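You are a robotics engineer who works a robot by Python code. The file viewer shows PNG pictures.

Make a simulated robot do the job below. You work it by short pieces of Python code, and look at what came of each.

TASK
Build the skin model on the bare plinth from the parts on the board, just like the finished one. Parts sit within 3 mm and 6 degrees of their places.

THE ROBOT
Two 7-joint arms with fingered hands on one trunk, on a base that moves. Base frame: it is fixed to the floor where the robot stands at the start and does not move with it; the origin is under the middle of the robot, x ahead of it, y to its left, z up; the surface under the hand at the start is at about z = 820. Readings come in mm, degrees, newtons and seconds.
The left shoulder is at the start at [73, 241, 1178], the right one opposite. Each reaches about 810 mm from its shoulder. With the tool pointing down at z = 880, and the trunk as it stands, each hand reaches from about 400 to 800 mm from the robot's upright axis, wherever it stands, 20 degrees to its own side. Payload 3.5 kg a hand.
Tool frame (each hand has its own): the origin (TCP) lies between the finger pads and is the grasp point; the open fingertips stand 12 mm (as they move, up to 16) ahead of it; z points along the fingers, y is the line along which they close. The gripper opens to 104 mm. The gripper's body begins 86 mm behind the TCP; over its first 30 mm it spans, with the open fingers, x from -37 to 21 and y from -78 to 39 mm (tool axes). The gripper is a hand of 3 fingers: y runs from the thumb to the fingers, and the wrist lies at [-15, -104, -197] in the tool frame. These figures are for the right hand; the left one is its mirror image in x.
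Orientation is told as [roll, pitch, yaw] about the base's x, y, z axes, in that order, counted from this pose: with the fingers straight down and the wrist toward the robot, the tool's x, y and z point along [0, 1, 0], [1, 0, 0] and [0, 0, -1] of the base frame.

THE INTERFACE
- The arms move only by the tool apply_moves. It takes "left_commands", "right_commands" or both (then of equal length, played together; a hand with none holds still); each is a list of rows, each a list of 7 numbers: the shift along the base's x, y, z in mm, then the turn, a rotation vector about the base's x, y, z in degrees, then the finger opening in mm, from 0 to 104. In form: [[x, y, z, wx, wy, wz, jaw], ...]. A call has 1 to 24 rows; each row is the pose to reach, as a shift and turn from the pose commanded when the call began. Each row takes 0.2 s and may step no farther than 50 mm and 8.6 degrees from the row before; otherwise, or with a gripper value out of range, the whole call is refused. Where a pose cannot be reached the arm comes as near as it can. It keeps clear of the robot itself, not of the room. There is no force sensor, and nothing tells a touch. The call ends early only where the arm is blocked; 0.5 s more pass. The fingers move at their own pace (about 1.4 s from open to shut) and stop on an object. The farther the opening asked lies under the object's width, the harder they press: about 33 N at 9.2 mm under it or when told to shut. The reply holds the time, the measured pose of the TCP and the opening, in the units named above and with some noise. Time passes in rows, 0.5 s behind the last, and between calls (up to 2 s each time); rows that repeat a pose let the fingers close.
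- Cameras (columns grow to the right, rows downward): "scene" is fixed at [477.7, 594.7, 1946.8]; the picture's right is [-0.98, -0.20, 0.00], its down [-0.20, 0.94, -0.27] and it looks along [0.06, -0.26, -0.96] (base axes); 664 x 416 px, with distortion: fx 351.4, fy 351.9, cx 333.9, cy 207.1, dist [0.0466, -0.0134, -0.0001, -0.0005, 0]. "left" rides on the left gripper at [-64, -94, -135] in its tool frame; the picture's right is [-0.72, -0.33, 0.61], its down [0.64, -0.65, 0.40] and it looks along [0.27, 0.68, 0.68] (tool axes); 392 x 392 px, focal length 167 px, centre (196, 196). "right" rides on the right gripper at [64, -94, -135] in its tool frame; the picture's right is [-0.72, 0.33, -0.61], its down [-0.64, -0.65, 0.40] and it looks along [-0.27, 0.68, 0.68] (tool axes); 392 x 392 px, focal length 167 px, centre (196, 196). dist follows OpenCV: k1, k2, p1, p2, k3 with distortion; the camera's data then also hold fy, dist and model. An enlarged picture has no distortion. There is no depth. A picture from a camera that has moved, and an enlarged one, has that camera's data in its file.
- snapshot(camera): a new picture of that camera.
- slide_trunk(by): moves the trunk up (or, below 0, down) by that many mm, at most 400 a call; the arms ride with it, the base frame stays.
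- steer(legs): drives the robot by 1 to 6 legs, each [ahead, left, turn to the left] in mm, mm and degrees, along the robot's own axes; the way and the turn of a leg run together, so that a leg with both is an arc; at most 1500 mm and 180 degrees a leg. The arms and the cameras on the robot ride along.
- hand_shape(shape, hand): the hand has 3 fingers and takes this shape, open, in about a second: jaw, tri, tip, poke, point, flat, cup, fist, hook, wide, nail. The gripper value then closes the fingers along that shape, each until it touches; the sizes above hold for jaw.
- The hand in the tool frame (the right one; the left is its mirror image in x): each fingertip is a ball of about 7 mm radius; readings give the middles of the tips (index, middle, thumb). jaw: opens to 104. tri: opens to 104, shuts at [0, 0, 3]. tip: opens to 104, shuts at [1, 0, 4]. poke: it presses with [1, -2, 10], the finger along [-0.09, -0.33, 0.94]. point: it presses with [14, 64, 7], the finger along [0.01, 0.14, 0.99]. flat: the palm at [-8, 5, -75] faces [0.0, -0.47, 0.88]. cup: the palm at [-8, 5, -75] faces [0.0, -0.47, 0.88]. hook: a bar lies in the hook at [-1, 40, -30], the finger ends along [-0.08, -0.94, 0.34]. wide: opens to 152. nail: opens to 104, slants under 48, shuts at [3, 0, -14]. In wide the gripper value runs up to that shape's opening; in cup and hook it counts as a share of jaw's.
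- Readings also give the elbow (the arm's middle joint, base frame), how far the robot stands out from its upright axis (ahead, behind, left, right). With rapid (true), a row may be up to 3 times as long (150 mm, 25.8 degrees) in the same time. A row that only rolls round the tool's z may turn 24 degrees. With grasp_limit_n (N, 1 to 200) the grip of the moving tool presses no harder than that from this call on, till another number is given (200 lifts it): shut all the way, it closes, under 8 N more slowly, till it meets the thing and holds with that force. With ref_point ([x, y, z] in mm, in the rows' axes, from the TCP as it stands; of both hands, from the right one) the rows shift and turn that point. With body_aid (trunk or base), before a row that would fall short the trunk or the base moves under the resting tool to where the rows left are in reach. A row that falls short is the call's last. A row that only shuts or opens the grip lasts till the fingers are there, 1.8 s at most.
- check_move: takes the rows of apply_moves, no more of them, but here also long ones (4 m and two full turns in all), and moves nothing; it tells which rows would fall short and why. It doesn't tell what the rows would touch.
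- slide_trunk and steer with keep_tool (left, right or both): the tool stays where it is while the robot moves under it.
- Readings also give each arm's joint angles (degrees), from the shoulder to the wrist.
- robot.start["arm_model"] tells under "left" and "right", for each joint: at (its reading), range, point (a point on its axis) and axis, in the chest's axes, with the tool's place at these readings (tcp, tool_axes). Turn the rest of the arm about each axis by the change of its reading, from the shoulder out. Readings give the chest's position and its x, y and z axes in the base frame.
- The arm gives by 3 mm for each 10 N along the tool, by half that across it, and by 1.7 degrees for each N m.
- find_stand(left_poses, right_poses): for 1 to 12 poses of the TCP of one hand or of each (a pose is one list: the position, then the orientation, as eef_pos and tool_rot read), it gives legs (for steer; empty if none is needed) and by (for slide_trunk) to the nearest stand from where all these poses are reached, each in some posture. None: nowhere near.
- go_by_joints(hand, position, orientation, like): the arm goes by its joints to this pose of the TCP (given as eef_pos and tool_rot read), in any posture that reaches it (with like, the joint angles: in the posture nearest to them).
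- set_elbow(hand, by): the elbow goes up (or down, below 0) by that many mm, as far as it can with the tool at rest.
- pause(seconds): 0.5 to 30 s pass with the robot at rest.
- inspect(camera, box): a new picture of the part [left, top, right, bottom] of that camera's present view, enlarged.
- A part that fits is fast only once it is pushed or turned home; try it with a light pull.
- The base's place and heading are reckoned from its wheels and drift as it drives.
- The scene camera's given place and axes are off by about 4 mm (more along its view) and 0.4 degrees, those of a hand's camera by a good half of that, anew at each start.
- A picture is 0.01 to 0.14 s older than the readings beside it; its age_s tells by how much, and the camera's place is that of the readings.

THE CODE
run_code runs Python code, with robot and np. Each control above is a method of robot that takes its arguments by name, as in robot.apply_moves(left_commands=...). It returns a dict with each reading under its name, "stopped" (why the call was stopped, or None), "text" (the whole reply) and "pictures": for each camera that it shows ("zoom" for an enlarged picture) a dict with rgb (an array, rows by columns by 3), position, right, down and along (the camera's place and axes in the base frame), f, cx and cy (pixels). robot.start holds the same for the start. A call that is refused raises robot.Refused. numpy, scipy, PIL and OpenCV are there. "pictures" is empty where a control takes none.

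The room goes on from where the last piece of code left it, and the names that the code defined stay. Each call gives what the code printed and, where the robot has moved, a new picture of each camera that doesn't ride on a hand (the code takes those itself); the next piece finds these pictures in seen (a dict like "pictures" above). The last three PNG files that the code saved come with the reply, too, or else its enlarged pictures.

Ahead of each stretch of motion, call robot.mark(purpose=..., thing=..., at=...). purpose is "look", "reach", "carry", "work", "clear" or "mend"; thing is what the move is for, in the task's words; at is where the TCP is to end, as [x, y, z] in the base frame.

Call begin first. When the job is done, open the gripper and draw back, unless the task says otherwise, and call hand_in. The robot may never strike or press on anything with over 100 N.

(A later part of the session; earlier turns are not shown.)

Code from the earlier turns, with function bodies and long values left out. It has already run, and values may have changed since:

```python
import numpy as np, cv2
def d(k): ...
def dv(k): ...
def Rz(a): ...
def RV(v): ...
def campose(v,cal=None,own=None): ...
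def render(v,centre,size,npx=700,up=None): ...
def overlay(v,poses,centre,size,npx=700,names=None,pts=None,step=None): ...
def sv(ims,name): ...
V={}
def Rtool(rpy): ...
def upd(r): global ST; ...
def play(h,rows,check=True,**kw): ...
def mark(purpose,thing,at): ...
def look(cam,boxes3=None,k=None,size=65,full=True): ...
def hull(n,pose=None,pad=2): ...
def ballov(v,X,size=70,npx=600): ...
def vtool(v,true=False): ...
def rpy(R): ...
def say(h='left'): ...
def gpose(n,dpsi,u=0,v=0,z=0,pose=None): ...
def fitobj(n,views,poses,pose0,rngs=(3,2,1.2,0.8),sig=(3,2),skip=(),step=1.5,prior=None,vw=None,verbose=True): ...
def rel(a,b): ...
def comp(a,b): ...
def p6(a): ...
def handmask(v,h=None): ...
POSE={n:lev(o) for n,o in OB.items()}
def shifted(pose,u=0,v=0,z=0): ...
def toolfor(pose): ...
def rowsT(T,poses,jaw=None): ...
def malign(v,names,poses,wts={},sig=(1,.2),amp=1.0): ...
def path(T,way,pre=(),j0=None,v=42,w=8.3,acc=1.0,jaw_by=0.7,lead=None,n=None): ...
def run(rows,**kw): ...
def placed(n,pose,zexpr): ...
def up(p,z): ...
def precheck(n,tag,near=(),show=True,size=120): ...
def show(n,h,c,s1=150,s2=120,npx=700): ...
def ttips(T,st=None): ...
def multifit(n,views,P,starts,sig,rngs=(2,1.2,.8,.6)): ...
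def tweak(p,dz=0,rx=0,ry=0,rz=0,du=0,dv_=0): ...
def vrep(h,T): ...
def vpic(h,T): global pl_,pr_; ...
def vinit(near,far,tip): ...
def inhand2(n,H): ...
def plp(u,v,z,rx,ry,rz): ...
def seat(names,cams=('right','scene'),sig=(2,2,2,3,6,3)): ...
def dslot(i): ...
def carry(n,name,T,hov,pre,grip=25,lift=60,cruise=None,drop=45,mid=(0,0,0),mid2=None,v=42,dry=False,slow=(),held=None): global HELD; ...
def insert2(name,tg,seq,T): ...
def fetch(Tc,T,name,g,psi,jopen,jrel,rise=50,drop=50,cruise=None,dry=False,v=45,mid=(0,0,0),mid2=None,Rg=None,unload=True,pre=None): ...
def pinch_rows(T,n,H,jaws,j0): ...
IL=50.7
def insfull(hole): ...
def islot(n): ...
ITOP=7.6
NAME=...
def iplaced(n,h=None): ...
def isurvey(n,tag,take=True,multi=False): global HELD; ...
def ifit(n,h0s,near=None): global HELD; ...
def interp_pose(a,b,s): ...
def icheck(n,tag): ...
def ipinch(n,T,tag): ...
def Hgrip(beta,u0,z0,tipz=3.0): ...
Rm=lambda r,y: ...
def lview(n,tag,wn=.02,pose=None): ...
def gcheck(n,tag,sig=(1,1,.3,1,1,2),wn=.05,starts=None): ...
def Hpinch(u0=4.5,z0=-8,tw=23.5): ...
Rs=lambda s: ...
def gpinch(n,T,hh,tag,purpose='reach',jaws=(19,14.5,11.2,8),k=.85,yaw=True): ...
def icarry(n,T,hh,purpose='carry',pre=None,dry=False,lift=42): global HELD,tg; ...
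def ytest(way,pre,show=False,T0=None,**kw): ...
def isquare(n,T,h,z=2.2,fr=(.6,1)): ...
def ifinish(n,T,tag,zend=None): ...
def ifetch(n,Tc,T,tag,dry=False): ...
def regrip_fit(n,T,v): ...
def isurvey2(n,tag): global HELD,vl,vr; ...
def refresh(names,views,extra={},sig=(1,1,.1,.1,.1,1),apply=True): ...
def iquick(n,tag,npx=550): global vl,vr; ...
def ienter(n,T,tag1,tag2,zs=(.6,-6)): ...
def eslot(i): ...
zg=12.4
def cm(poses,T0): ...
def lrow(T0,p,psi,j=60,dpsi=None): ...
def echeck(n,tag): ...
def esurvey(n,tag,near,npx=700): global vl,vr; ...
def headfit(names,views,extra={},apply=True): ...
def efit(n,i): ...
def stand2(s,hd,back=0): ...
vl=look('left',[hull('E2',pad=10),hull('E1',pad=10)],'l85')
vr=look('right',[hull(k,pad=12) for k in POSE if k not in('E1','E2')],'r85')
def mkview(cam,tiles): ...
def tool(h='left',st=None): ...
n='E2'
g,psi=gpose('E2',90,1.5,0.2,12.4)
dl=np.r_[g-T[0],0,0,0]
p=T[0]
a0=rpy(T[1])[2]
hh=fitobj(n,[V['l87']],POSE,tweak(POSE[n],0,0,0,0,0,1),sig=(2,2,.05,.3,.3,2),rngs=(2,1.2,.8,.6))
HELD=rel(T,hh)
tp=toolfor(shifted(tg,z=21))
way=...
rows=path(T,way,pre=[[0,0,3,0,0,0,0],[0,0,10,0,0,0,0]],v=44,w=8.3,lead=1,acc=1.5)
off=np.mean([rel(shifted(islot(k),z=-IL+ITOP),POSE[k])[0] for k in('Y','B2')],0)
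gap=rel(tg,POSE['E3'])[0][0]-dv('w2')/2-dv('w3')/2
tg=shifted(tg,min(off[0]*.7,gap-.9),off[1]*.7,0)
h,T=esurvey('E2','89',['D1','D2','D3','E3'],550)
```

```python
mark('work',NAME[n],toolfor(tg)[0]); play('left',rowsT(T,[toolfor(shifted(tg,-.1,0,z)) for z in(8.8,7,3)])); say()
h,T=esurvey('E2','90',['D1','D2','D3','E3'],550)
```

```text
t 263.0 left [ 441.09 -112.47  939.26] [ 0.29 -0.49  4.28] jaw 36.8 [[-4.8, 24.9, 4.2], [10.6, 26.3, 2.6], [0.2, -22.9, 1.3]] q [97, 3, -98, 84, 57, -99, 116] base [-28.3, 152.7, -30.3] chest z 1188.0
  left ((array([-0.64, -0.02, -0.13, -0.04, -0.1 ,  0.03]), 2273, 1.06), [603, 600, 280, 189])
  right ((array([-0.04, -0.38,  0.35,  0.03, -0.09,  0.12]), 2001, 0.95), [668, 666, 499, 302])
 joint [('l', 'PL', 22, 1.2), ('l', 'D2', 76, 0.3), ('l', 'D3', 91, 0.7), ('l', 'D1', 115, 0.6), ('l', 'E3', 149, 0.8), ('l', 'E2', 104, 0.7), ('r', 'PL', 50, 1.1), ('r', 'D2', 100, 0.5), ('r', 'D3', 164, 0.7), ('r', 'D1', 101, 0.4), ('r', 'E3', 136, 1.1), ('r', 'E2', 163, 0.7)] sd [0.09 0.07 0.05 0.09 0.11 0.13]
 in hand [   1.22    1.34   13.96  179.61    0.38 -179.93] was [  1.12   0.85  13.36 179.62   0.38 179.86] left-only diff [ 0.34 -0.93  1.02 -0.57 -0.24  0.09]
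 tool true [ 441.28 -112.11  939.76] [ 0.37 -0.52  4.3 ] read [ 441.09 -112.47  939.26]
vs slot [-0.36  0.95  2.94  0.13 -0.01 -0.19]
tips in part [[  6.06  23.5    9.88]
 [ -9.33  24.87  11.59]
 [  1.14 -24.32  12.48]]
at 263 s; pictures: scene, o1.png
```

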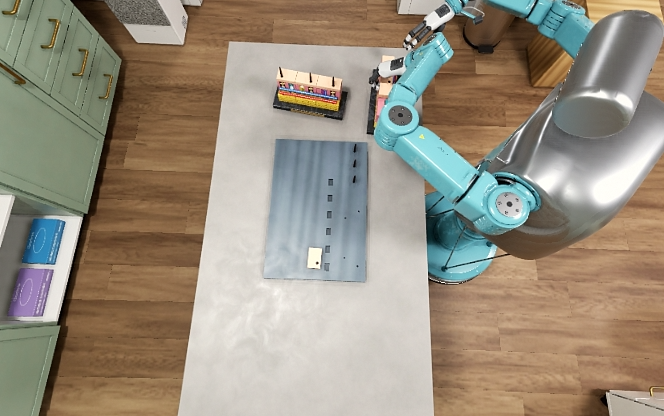

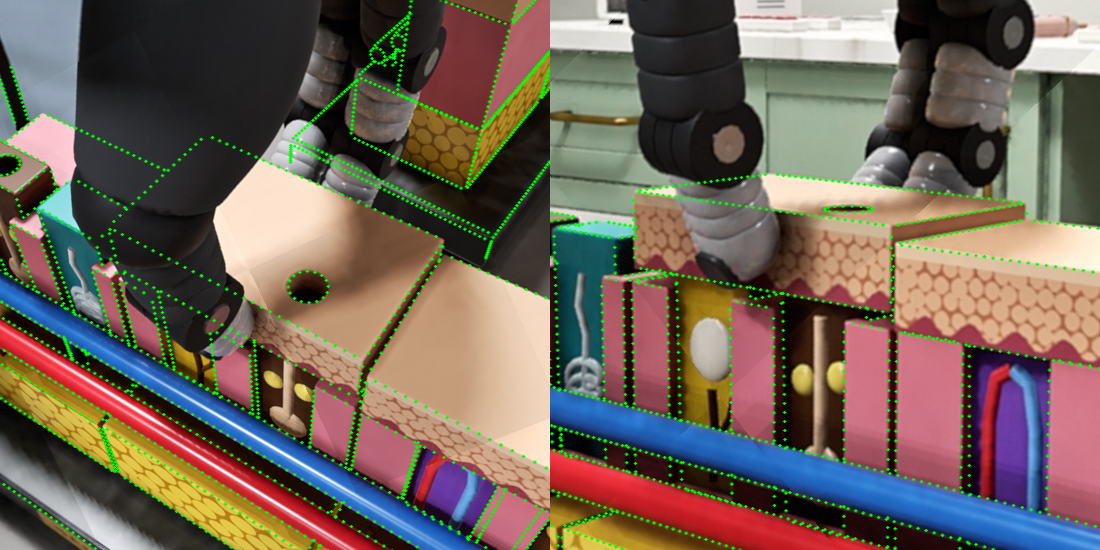

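```python
seq=[toolfor(shifted(tg,-.2,.5,z)) for z in(.4,-1.7)]; play('left',rowsT(T,seq)); say(); Tc=seq[-1]
def eseat(n,i,tag,near):
    global vl,vr
    h0=eslot(i); P={**POSE,n:h0}; wts={**{k:.3 for k in POSE},'M':.1,**{k:1 for k in near}}
    vl=look('left',[hull(n,h0,6)]+[hull(k) for k in near],'l'+tag); handmask(vl); vl['tiles']+=look('left',[hull(k) for k in POSE if k not in near],size=130)['tiles']
    vr=look('right',[hull(n,h0,6)]+[hull(k) for k in near],'r'+tag); vr['tiles']+=look('right',[hull(k) for k in POSE if k not in near],size=98)['tiles']
    for w in(vl,vr): malign(w,list(POSE),P,wts)
    h=efit(n,i); placed(n,h,d('zp')+d('Hf')+d('Hd')); show(n,h,h[0],140,110,600); return vtool(vl,True)
T=eseat('E2',2,'91',['D1','D2','D3','E3'])
```

```text
t 263.7 left [ 440.28 -111.99  936.72] [ 0.04 -0.01  4.36] jaw 36.8 [[-4.8, 24.9, 4.2], [10.6, 26.3, 2.6], [0.2, -22.9, 1.3]] q [97, 3, -98, 84, 56, -98, 116] base [-28.3, 152.7, -30.3] chest z 1188.1
 fit E2 [('l', 97, 0.46), ('r', 119, 1.01)] sd [0.09 0.07 0.06 0.13 0.14 0.15]
vs dermis [ 0.08  0.07  0.02 -0.37  0.23  0.01] vs nominal [-0.03  0.43  0.02 -0.37  0.23 -0.42]
at 264 s; pictures: scene, o1.png
```

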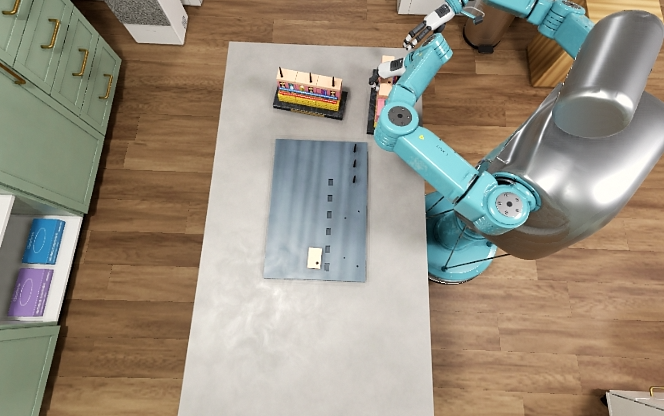

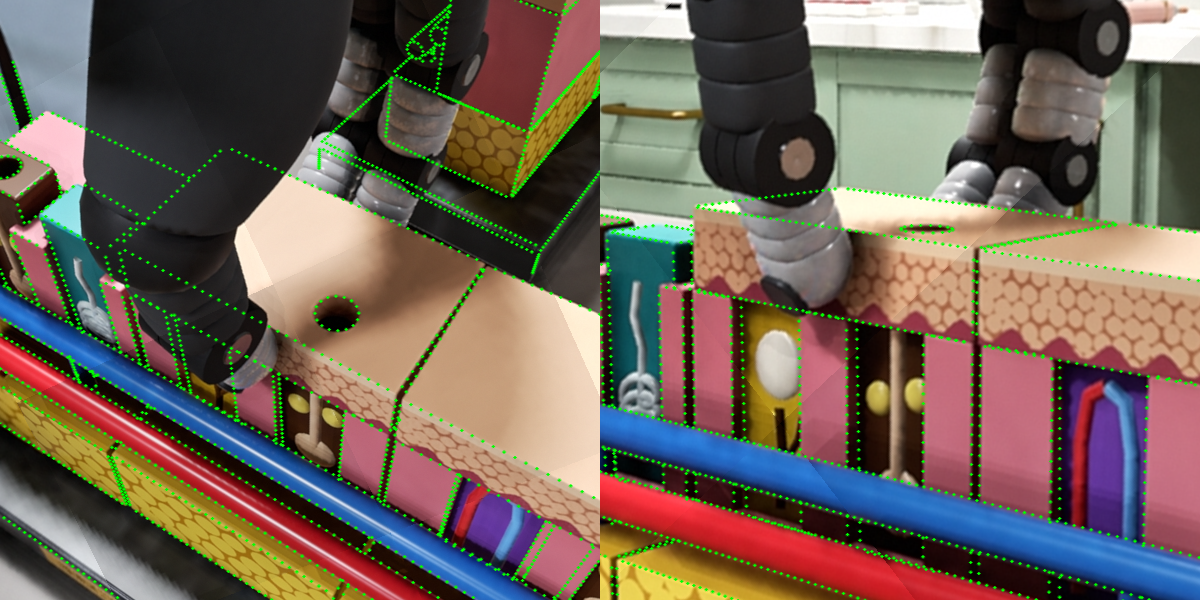

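```python
n='E1'; g,psi=gpose('E1',90,1.5,0,zg); RE=Rtool([0,0,psi])@RV([1.3,0,0]); print(rpy(RE), (RE@[0,-27,3])[2],(RE@[0,27,4])[2])
way=[(up(Tc[0],30),Tc[1],54),((478,20,982),6,56),((535,210,950),7,58),((553,410,905),RE,58),(up(g,28),RE,58),(up(g,4),RE,58)]
rows=path(Tc,way,pre=[[0,0,1.3,0,0,0,0],[0,0,1.3,0,0,0,54]],v=46,lead=1,acc=1.6); print(len(rows)); print(robot.check_move(left_commands=rows)['text'])
```

```text
[0.   1.3  6.98] -2.386669821502998 -4.61152844375589
19
every row is in reach
left fingertips at the last pose, as now bent (base frame): [[582.0, 468.0, 846.0], [581.0, 484.0, 847.0], [533.0, 467.0, 850.0]]
at 264 s; pictures: scene
```

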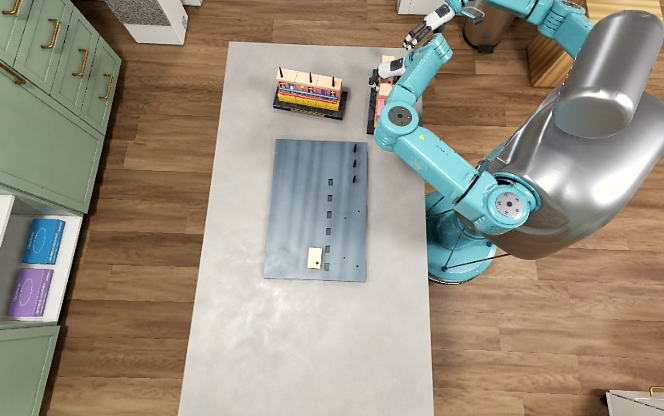

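```python
RE=Rtool([0,0,psi])@RV([-1.3,0,0])
way=[(up(Tc[0],30),Tc[1],54),((478,20,982),6,56),((535,210,950),7,58),((553,410,905),RE,58),(up(g,28),RE,58),(up(g,4),RE,58)]
rows=path(Tc,way,pre=[[0,0,1.3,0,0,0,0],[0,0,1.3,0,0,0,54]],v=46,lead=1,acc=1.6)
mark('reach',NAME[n],g); run(rows); say()
T,v=precheck('E1','92',size=130); print('tips in part',(ttips(T)-POSE[n][0])@POSE[n][1])
```

```text
t 268.8 left [557.32 468.21 850.23] [-0.   -0.81  6.77] jaw 56.8 [[-6.4, 34.7, 3.5], [11.4, 36.0, 4.4], [0.1, -36.6, 2.7]] q [93, 108, -115, 116, 36, -44, 74] base [-28.3, 152.7, -30.3] chest z 1188.4
 left ((array([-0.2 ,  0.36, -2.36,  0.06,  0.02, -0.08]), 98, 0.49), [83, 82, 60, 41])
 tool true [555.81 468.07 851.09] [-0.1  -0.86  6.75] part in tool [  2.79   1.07  15.89 179.14  -0.1  179.76]
tips in part [[  9.3   33.41  12.91]
 [ -8.49  34.79  12.  ]
 [  2.51 -37.87  12.62]]
at 269 s; pictures: scene, o2.png
```

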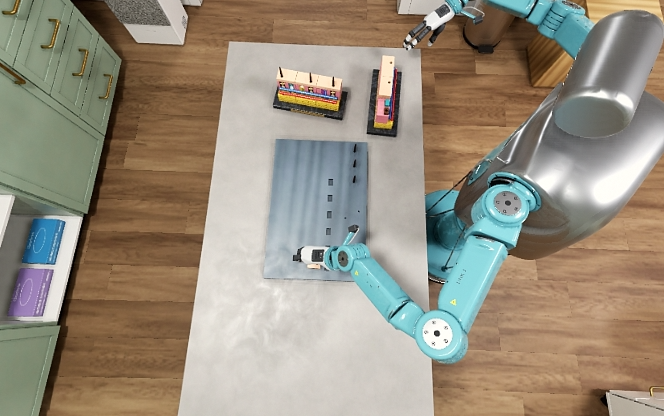

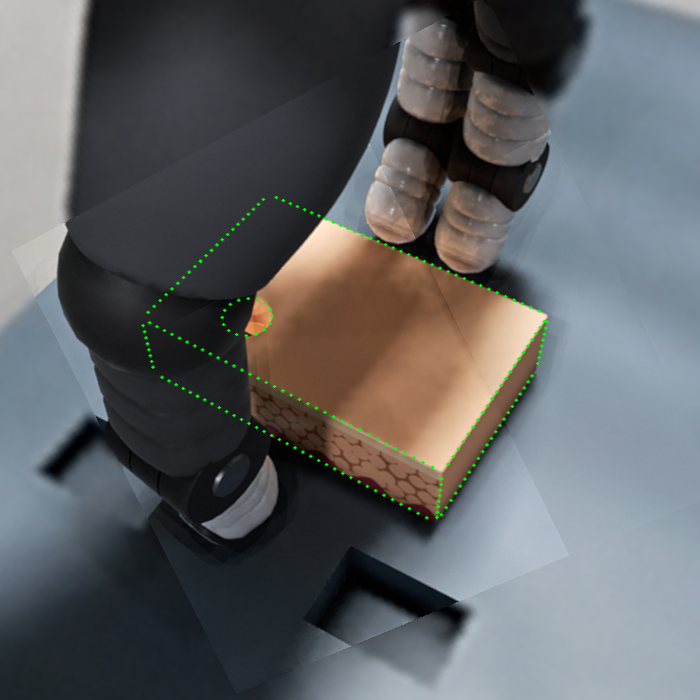

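```python
dl=np.array([.5,.5,-3.1,0,0,0])
mark('reach',NAME[n],g); run([list(dl*.7)+[52],list(dl)+[47],list(dl)+[0]],grasp_limit_n=16); say()
v=look('left',[hull(n,pad=6)],'l93'); handmask(v); T=vtool(v,True); T=tool()[0],T[1]; v['own'][:3]=v['R'].T@(T[0]-vtool(v,True)[0])
hh=fitobj(n,[v],POSE,tweak(POSE[n],0,0,0,0,0,1),sig=(2,2,.1,.3,.3,2),rngs=(2.5,2,1.2,.8,.6)); HELD=rel(T,hh); print('in hand',p6(HELD)); print('tips in part',(ttips(T)-hh[0])@hh[1])
sv([overlay(v,{**POSE,n:hh},shifted(hh,z=8)[0],110,650,[n])],'o2')
```

```text
t 270.5 left [556.14 468.47 848.14] [-0.   -0.82  6.74] jaw 37.9 [[-6.4, 25.4, 3.8], [11.3, 25.4, 4.0], [-0.4, -27.4, 3.1]] q [93, 108, -115, 116, 35, -43, 75] base [-28.3, 152.7, -30.3] chest z 1188.4
 fit E1 [('l', 62, 0.38)] sd [0.16 0.08 0.1  0.21 0.3  0.23]
in hand [  2.21   0.81  12.94 179.16  -0.25 179.64]
tips in part [[  8.73  24.4    9.54]
 [ -8.97  24.51   9.26]
 [  2.39 -28.37   9.44]]
at 270 s; pictures: scene, o2.png
```

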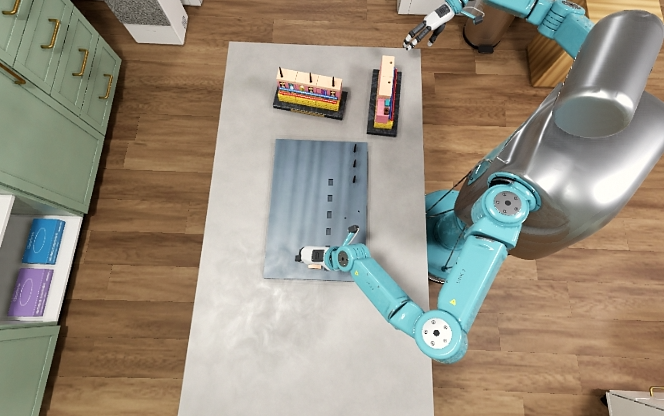

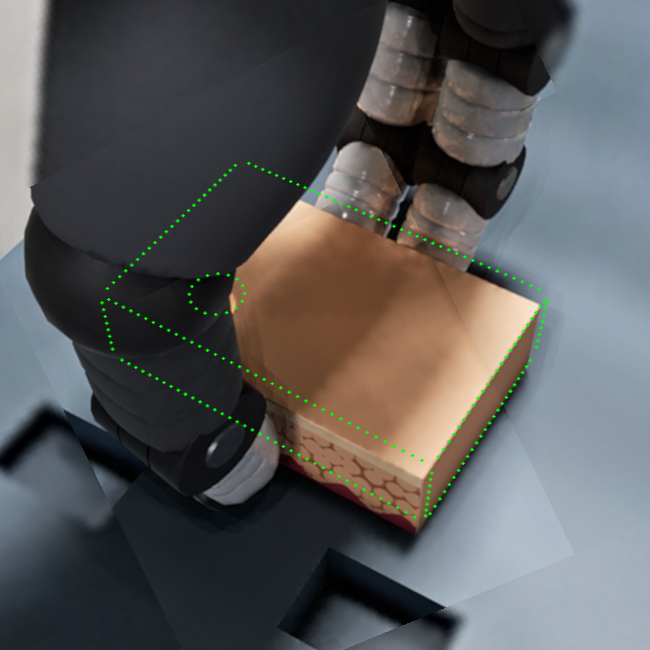

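```python
hh=multifit(n,[v],POSE,[tweak(POSE[n],0,0,0,0,0,b) for b in(-3,-2,-1,0)],(2,2,.1,.3,.3,2)); HELD=rel(T,hh); print('in hand',p6(HELD)); print('tips in part',(ttips(T)-hh[0])@hh[1])
HELD=(np.r_[HELD[0][0],.3,HELD[0][2]+.3],HELD[1])
tg=eslot(1); tp=toolfor(shifted(tg,z=21)); p=T[0]; a0=rpy(T[1])[2]
way=[(p+[0,-2,38],T[1],None),((548,370,925),Rtool([0,-.8,7]),None),((528,200,968),Rtool([0,-.8,6]),None),(tp[0]+[22,70,25],Rtool([0,-.8,5]),None),(up(tp[0],8),tp[1],None),(tp[0],tp[1],None)]
rows=path(T,way,pre=[[0]*6+[0],[0,0,3,0,0,0,0],[0,0,10,0,0,0,0]],v=44,w=8.3,lead=1,acc=1.5); print(len(rows))
mark('carry',NAME[n],tp[0]); run(rows); POSE.pop(n); say()
h,T=esurvey('E1','94',['D1','D2','E2'])
```

```text
scores [60, 60, 60, 41]
in hand [  2.22  -2.06  12.93 178.86  -0.33 179.53]
tips in part [[  8.8   27.2    9.73]
 [ -8.9   27.36   9.43]
 [  2.36 -25.55   9.34]]
19
t 274.8 left [434.79 -45.17 956.14] [-0.51 -1.19  4.07] jaw 0.0 [[-6.4, 3.9, 4.2], [9.9, 3.3, 3.2], [0.1, -0.6, 1.5]] q [104, 14, -103, 105, 61, -99, 125] base [-28.3, 152.7, -30.3] chest z 1190.5
  left ((array([ 0.2 , -0.35, -0.21, -0.05, -0.23,  0.03]), 2716, 1.25), [554, 553, 421, 248])
  right ((array([-0.89, -1.32,  1.35,  0.01, -0.14,  0.04]), 1962, 1.06), [546, 528, 272, 156])
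 joint [('l', 'PL', 15, 1.9), ('l', 'D2', 99, 0.6), ('l', 'D1', 121, 0.4), ('l', 'E2', 147, 0.8), ('l', 'E1', 25, 0.8), ('r', 'PL', 50, 1.7), ('r', 'D2', 94, 0.6), ('r', 'D1', 96, 0.4), ('r', 'E2', 134, 0.9), ('r', 'E1', 21, 1.3)] sd [0.24 0.18 0.2  0.4  0.37 0.49]
 in hand [   3.79   -0.42   12.69  178.51    1.71 -179.97] was [  2.22   0.3   13.23 178.86  -0.33 179.53] left-only diff [ 0.01 -0.15  0.26  0.05  0.92  0.45]
 tool true [435.12 -44.94 956.53] [-0.34 -1.28  4.15] read [434.79 -45.17 956.14]
vs slot [-2.64 -0.66 20.93 -0.21 -2.05 -0.19]
tips in part [[10.43  4.11  8.29]
 [-5.83  3.47  9.76]
 [ 4.02 -0.46 11.07]]
at 275 s; pictures: scene, o1.png
```

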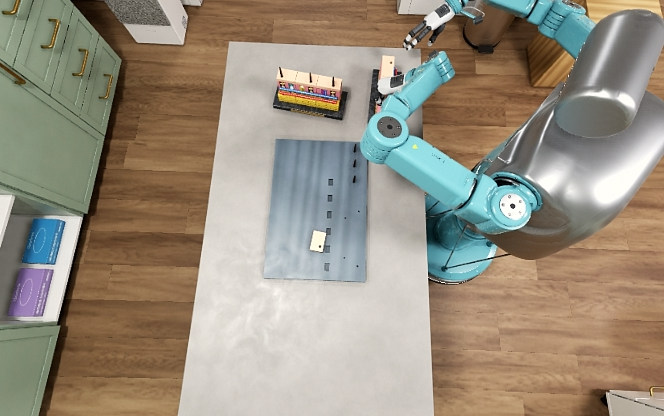

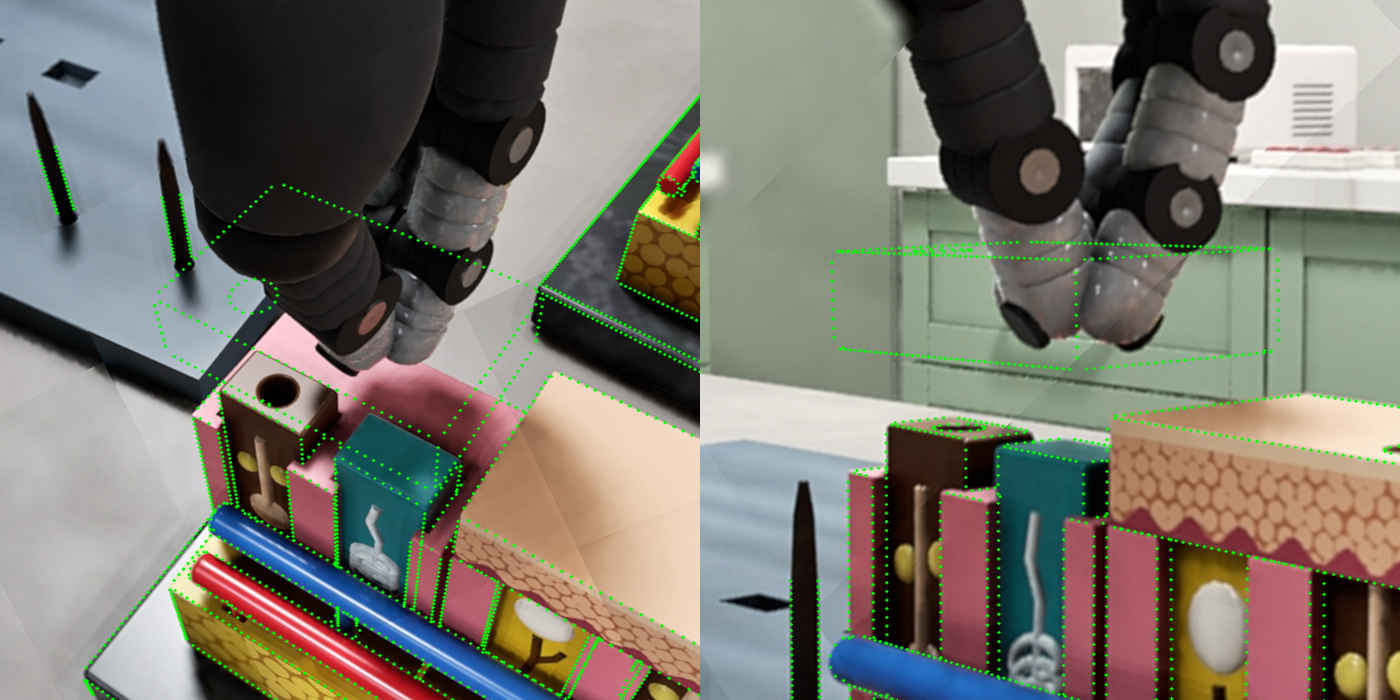

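```python
c=np.array([556,413,843.]); box=np.array([[x,y,z] for x in(500,610) for y in(350,480) for z in(835,855)],float)
vs=look('scene',[box],'s94'); vs['own']=V['s48']['own'].copy(); wl=look('left',[box],'tmp'); wl['own']=vl['own']
st=[(np.array([x,y,dv('zb')]),Rz(a)) for x in(552,556,560) for y in(409,413,417) for a in(-92,-88)]
hE=multifit('E1',[vs],POSE,st,(4,4,.3,.3,.3,5),rngs=(4,3,2,1.2,.8)); print(p6(hE))
sv([overlay(vs,{**POSE,'E1':hE},c,130,750,['E1']),overlay(wl,{**POSE,'E1':hE},c,130,750,['E1'])],'o1')
```

```text
scores [110, 110, 109, 109, 109, 108]
[557.52 417.58 835.2    0.14  -0.02 -89.69]
at 275 s; pictures: o1.png
```

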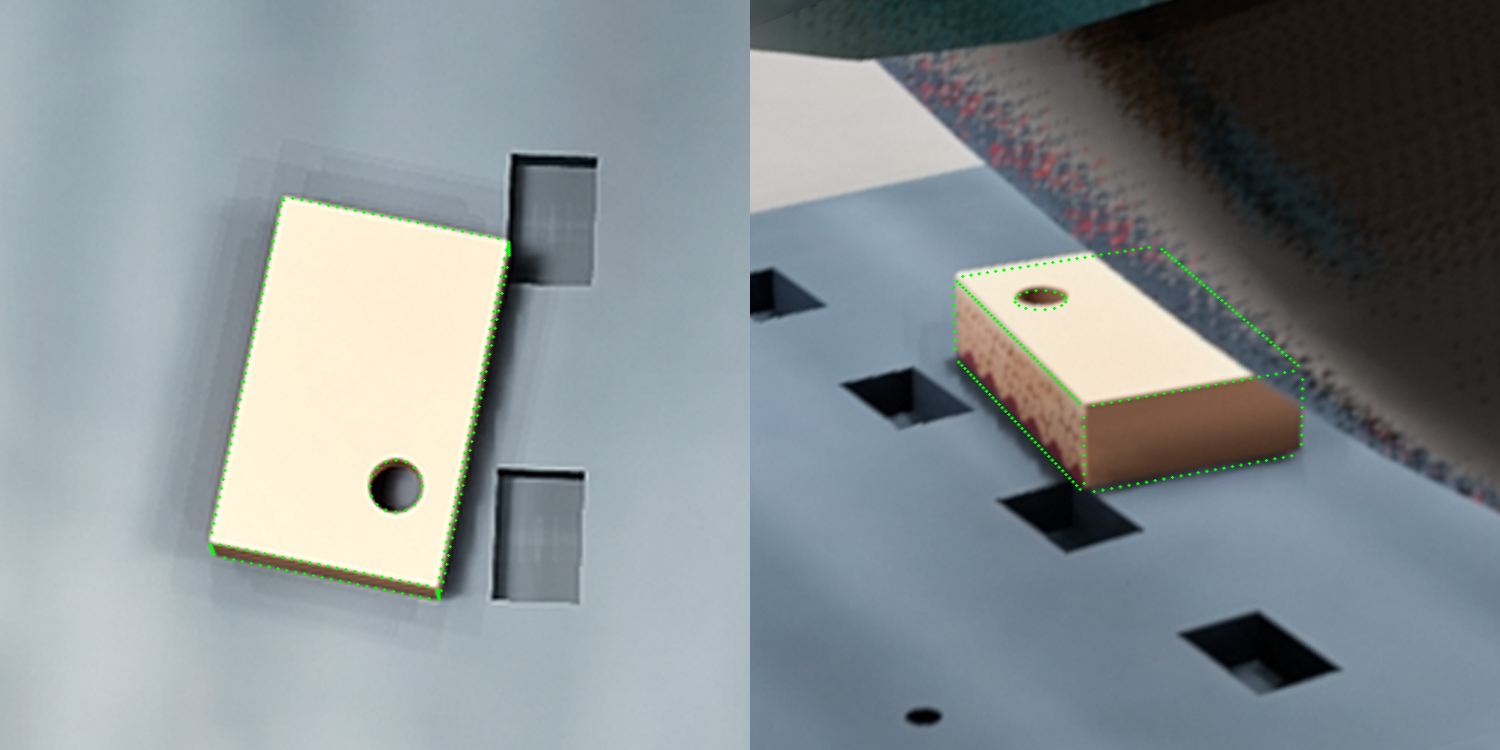

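```python
POSE['E1']=(np.r_[hE[0][:2],dv('zb')],Rz(p6(hE)[5]))
ims=[]
for k in('l87','l93','l88'):
    w=V[k]; Tk=vtool(w,True); X=ttips(Tk,w['st']); ims.append(ballov(w,X,75,600)); print(k,w['st']['left_fingertips'],w['st']['left_grip_width'])
sv(ims,'o1')
ims=[]
for k,kl in(('r88','l88'),('r90','l90'),('r82','l82')):
    w=V[k]; Tk=vtool(V[kl],True); X=ttips(Tk,w['st']); ims.append(ballov(w,X,75,600))
sv(ims,'o2')
```

```text
l87 [[-5.5, 26.1, 2.8], [11.3, 26.5, 3.7], [0.0, -23.6, 2.1]] 37.6
l93 [[-6.4, 25.4, 3.8], [11.3, 25.4, 4.0], [-0.4, -27.4, 3.1]] 37.9
l88 [[-4.8, 24.9, 4.2], [10.6, 26.3, 2.6], [0.2, -22.9, 1.3]] 36.8
at 275 s; pictures: o1.png, o2.png
```

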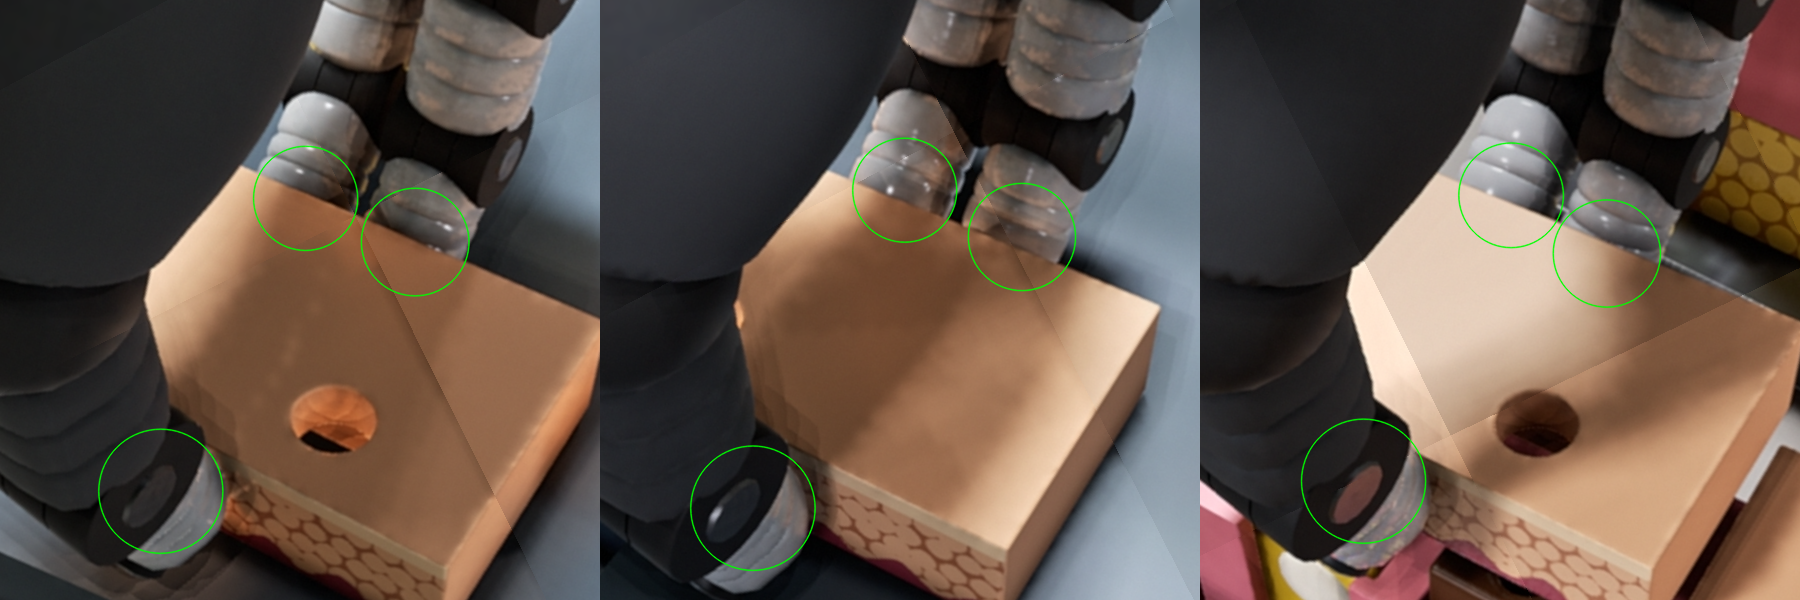

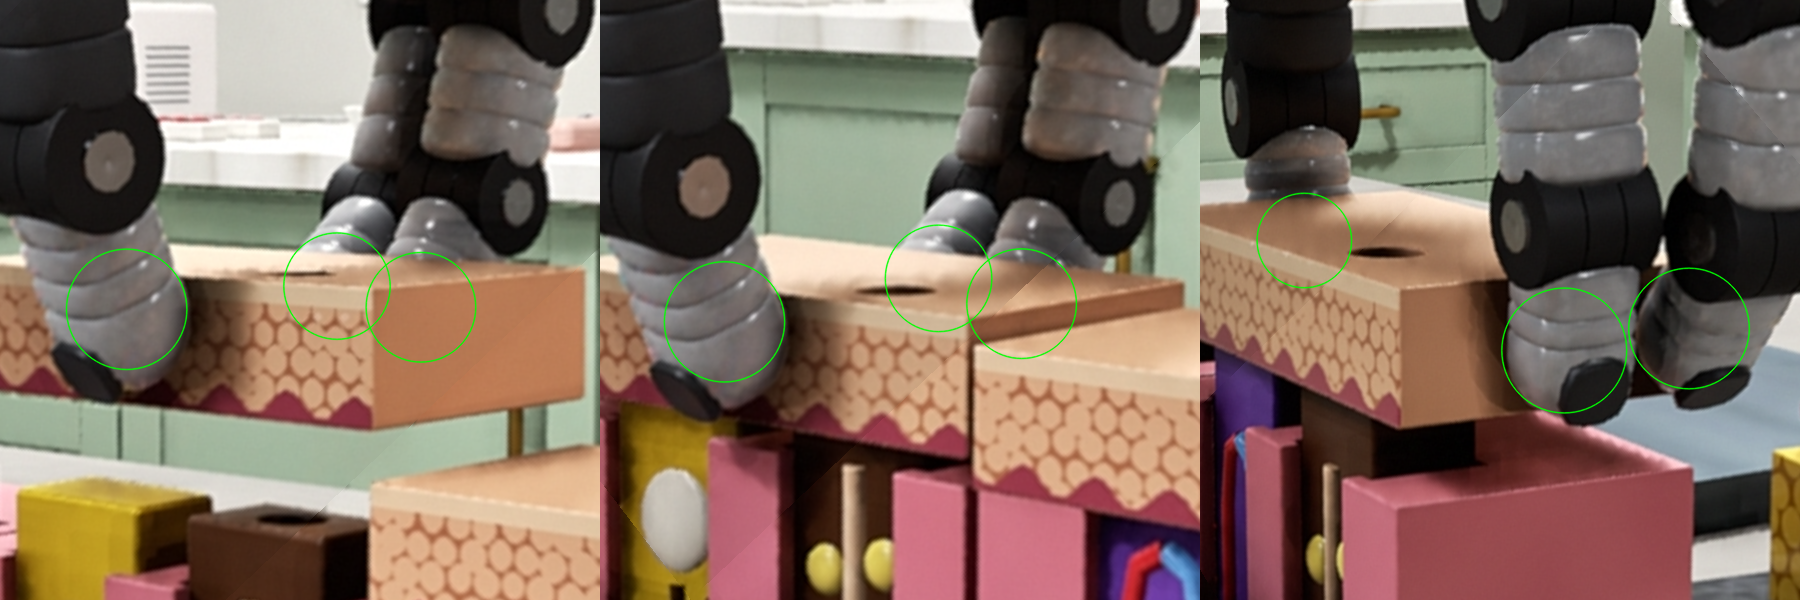

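```python
T=vtool(vl,True); n='E1'; g,psi=gpose('E1',90,1.5,0,13.3)
way=[((462,30,972),4,30),((532,210,945),2,54),((553,370,895),psi,58),(up(g,26),psi,58),(up(g,4),psi,58)]
rows=path(T,way,j0=10,v=46,lead=1,acc=1.6); print(len(rows))
mark('mend',NAME[n],g); run(rows); say()
T,v=precheck('E1','95',size=130); print('tips in part',(ttips(T)-POSE[n][0])@POSE[n][1])
```

```text
14
t 278.1 left [557.81 415.53 853.63] [0.01 0.07 0.08] jaw 55.8 [[-5.7, 35.5, 4.0], [11.1, 35.3, 4.1], [0.6, -37.3, 3.1]] q [100, 104, -119, 120, 37, -48, 71] base [-28.3, 152.7, -30.3] chest z 1185.6
 left ((array([ 0.82,  0.88, -0.21, -0.14,  0.09, -0.09]), 101, 0.32), [88, 55, 41, 20])
 tool true [556.61 415.79 853.04] [-0.05  0.18  0.17] part in tool [   1.8     0.97   17.82 -179.82   -0.05  179.86]
tips in part [[  7.57  34.56  13.72]
 [ -9.23  34.4   13.6 ]
 [  1.09 -38.22  14.83]]
at 278 s; pictures: scene, o2.png
```

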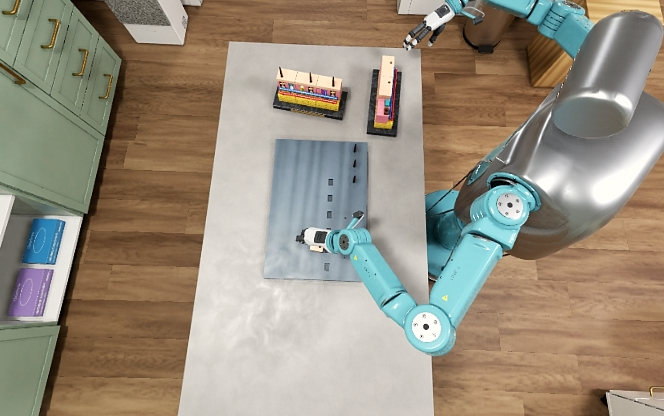

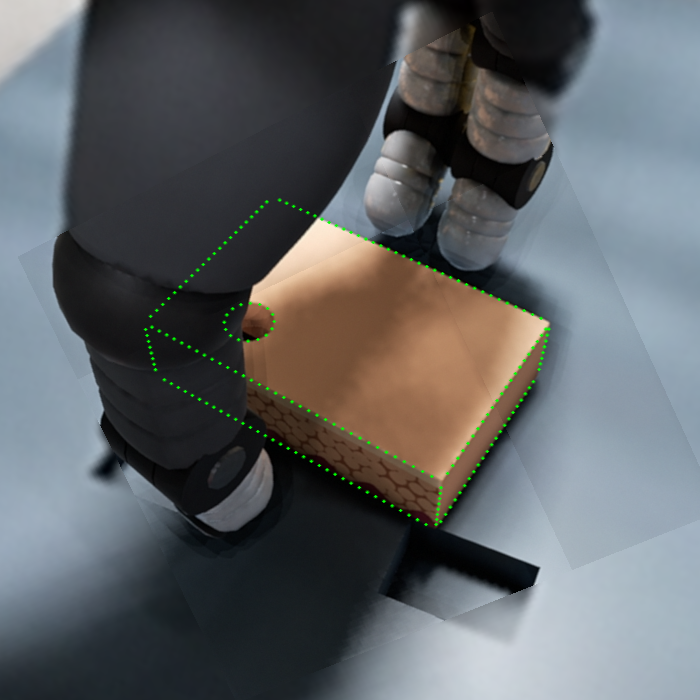

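```python
dl=np.array([.4,.2,-4.8,0,0,0])
run([list(dl*.6)+[52],list(dl)+[47],list(dl)+[0],list(dl)+[0]],grasp_limit_n=20); say()
def solo(n,tag,starts,sig):
    v=look('left',[hull(n,starts[0],pad=6)],'l'+tag); handmask(v); T=vtool(v,True); T=tool()[0],T[1]; v['own'][:3]=v['R'].T@(T[0]-vtool(v,True)[0])
    hh=multifit(n,[v],POSE,starts,sig); print('in hand',p6(rel(T,hh))); print('tips in part',(ttips(T)-hh[0])@hh[1])
    sv([overlay(v,{**POSE,n:hh},shifted(hh,z=8)[0],110,650,[n])],'o2'); return T,hh
T,hh=solo('E1','96',[tweak(POSE[n],0,0,0,0,0,b) for b in(-3,-1.5,0,1.5,3)],(2,2,.2,1,1,2))
```

```text
t 280.2 left [558.63 415.23 848.81] [0.06 0.03 0.07] jaw 32.8 [[-6.4, 23.3, 4.6], [11.0, 24.3, 3.6], [0.2, -24.6, 2.6]] q [100, 103, -120, 119, 36, -47, 72] base [-28.3, 152.7, -30.3] chest z 1185.8
 scores [60, 60, 59, 53, 38]
in hand [  2.2   -0.13  13.61 179.94  -0.2  179.8 ]
tips in part [[  8.65  23.39   9.07]
 [ -8.75  24.45  10.01]
 [  1.88 -24.49  11.  ]]
at 280 s; pictures: scene, o2.png
```

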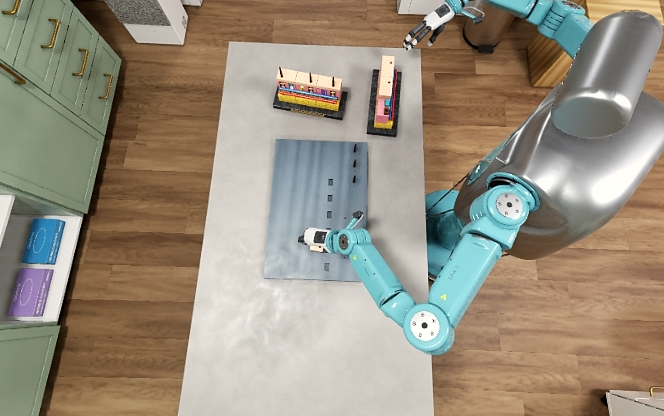

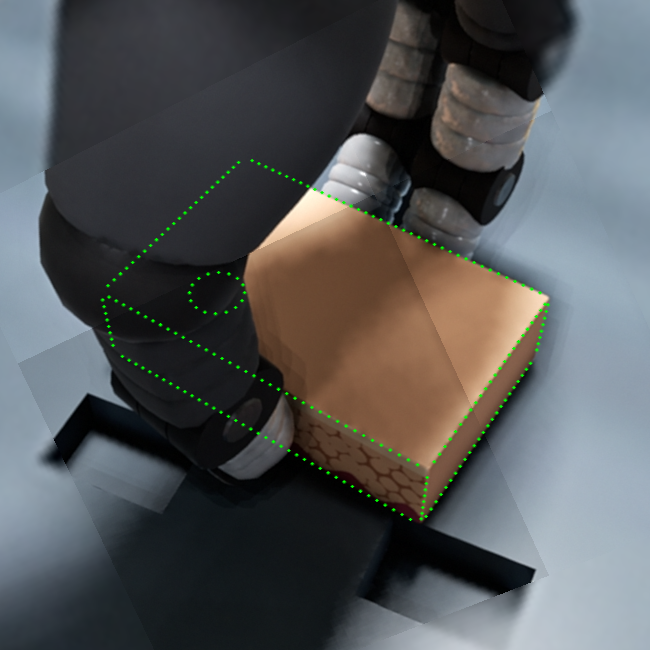

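```python
HELD=rel(T,hh); mark('carry',NAME[n],toolfor(eslot(1))[0]); run([[0,0,z,0,0,0,0] for z in(2,6,11,14)]); say()
h0=comp(tool(),HELD); T,hh=solo('E1','97',[tweak(h0,dz,rx,0,0,0,b) for dz in(0,-1.5) for b in(-1,1) for rx in(-2,2)],(1,1,1,3,3,2))
```

```text
t 281.5 left [559.75 416.53 862.67] [0.04 0.12 0.15] jaw 32.9 [[-6.8, 23.1, 4.2], [11.0, 24.3, 3.6], [-0.4, -27.2, 2.9]] q [100, 104, -117, 120, 39, -49, 69] base [-28.3, 152.7, -30.3] chest z 1185.8
 scores [65, 65, 64, 64, 62, 57]
in hand [   2.17    0.77   15.21 -179.1     0.04 -179.22]
tips in part [[  8.68  22.62  10.65]
 [ -9.14  23.58  11.25]
 [  2.96 -27.74  12.75]]
at 281 s; pictures: scene, o2.png
```

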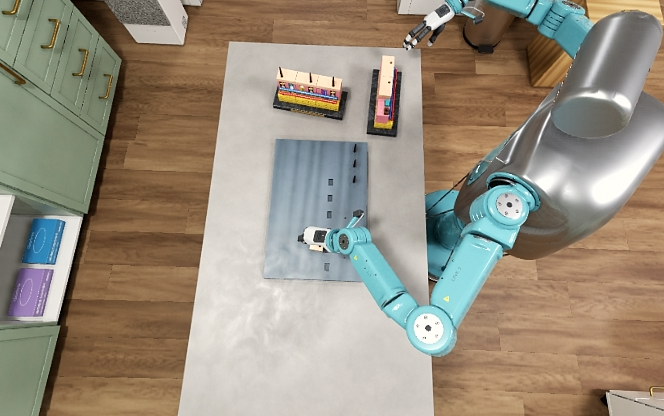

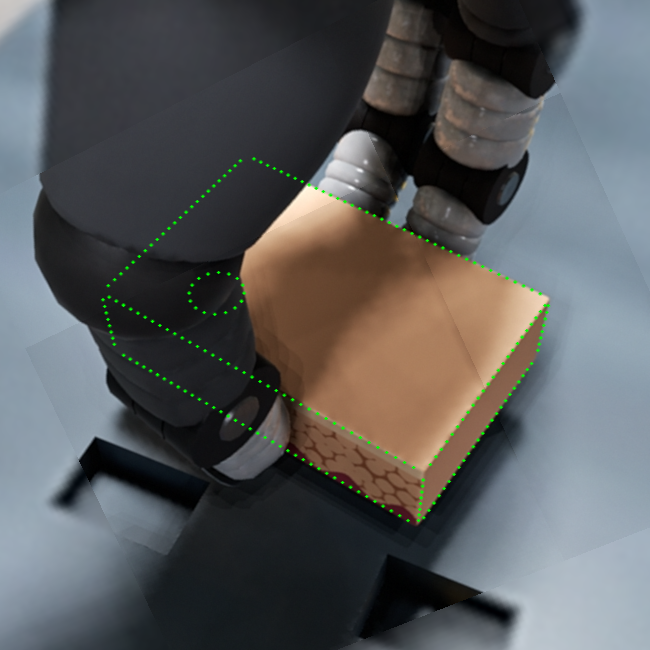

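```python
def toolview(v,X,size,npx=650):
    Tk=vtool(v,True); w=dict(v); o,Rc=campose(v); w['p']=Tk[1].T@(v['p']-Tk[0]); w['R']=Tk[1].T@v['R']; F=Rtool([0,0,0]); w['p']=F@w['p']; w['R']=F@w['R']
    return render(w,F@np.array(X,float),size,npx)[0]
a=toolview(V['l96'],(-10,-8,5),70); b=toolview(V['l97'],(-10,-8,5),70); ga=cv2.cvtColor(a,cv2.COLOR_RGB2GRAY); gb=cv2.cvtColor(b,cv2.COLOR_RGB2GRAY)
sv([a,b,np.dstack([ga,gb,gb])],'o1')
T96=vtool(V['l96'],True)
h2=fitobj(n,[V['l97']],POSE,comp(T,HELD),sig=(1,.15,1,2,2,2),rngs=(1.2,.8,.6)); print(p6(rel(T,h2)),p6(HELD))
```

```text
fit E1 [('l', 102, 0.41)] sd [0.34 0.1  0.42 0.24 0.34 0.16]
[   2.1     0.38   14.73 -179.39   -0.11 -179.26] [  2.2   -0.13  13.61 179.94  -0.2  179.8 ]
at 281 s; pictures: o1.png
```

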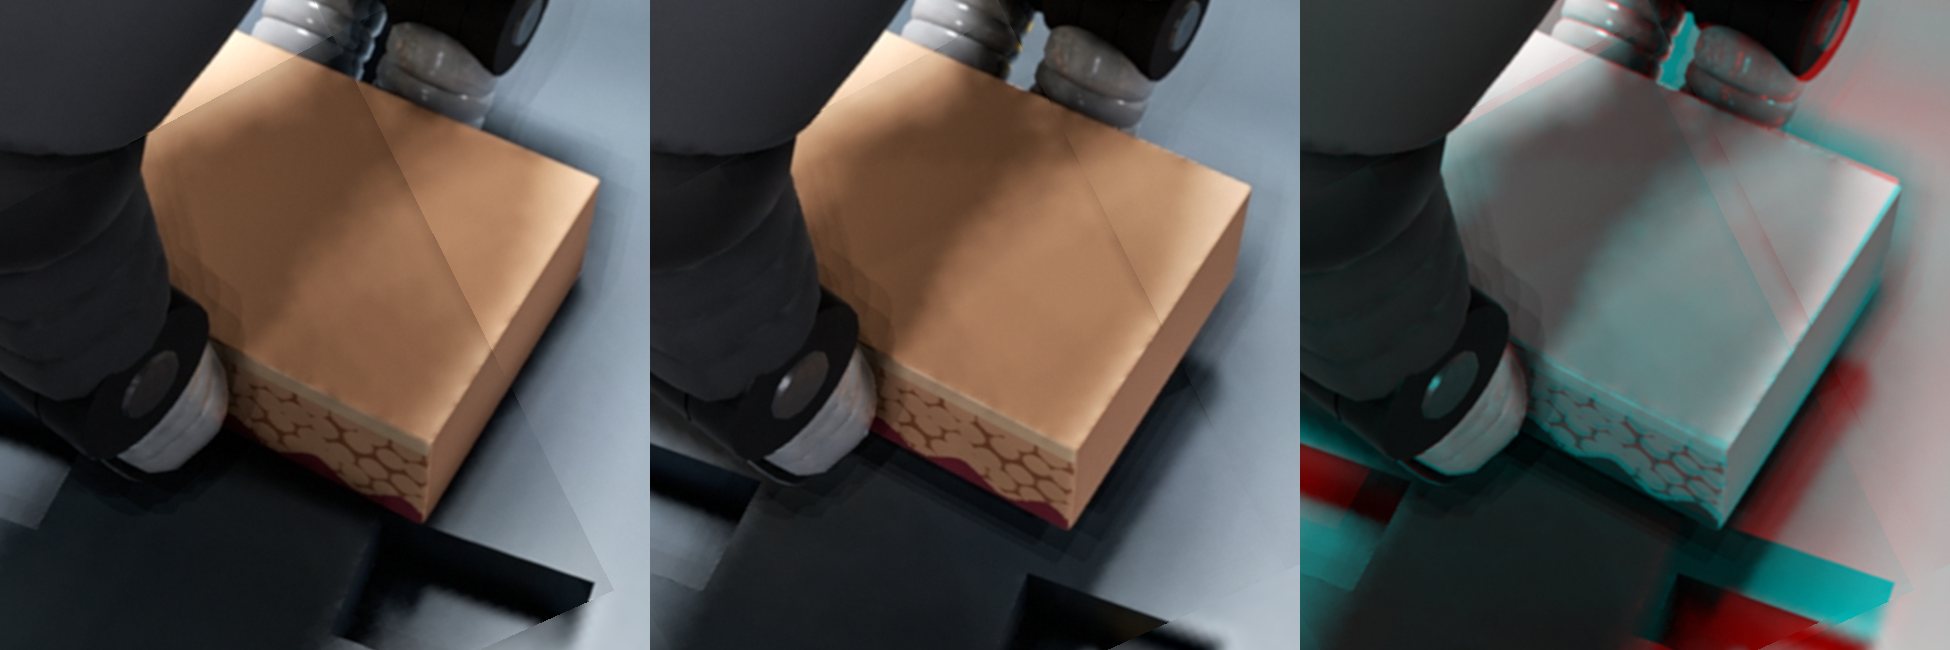

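```python
upd(robot.pause(seconds=1.0)); say()
T,hh=solo('E1','98',[h2],(1,.15,1,2,2,2))
b=toolview(V['l97'],(-10,-8,5),70); c=toolview(V['l98'],(-10,-8,5),70); gb=cv2.cvtColor(b,cv2.COLOR_RGB2GRAY); gc=cv2.cvtColor(c,cv2.COLOR_RGB2GRAY)
sv([c,np.dstack([gb,gc,gc])],'o2')
```

```text
t 282.5 left [559.42 416.37 862.23] [0.05 0.12 0.08] jaw 32.9 [[-6.8, 23.1, 4.2], [11.0, 24.3, 3.6], [-0.4, -27.2, 2.9]] q [100, 104, -117, 120, 39, -49, 69] base [-28.3, 152.7, -30.3] chest z 1185.8
 scores [65]
in hand [   2.18    0.69   15.11 -179.19   -0.05 -179.21]
tips in part [[  8.66  22.68  10.6 ]
 [ -9.15  23.65  11.17]
 [  2.95 -27.68  12.61]]
at 282 s; pictures: scene, o2.png
```

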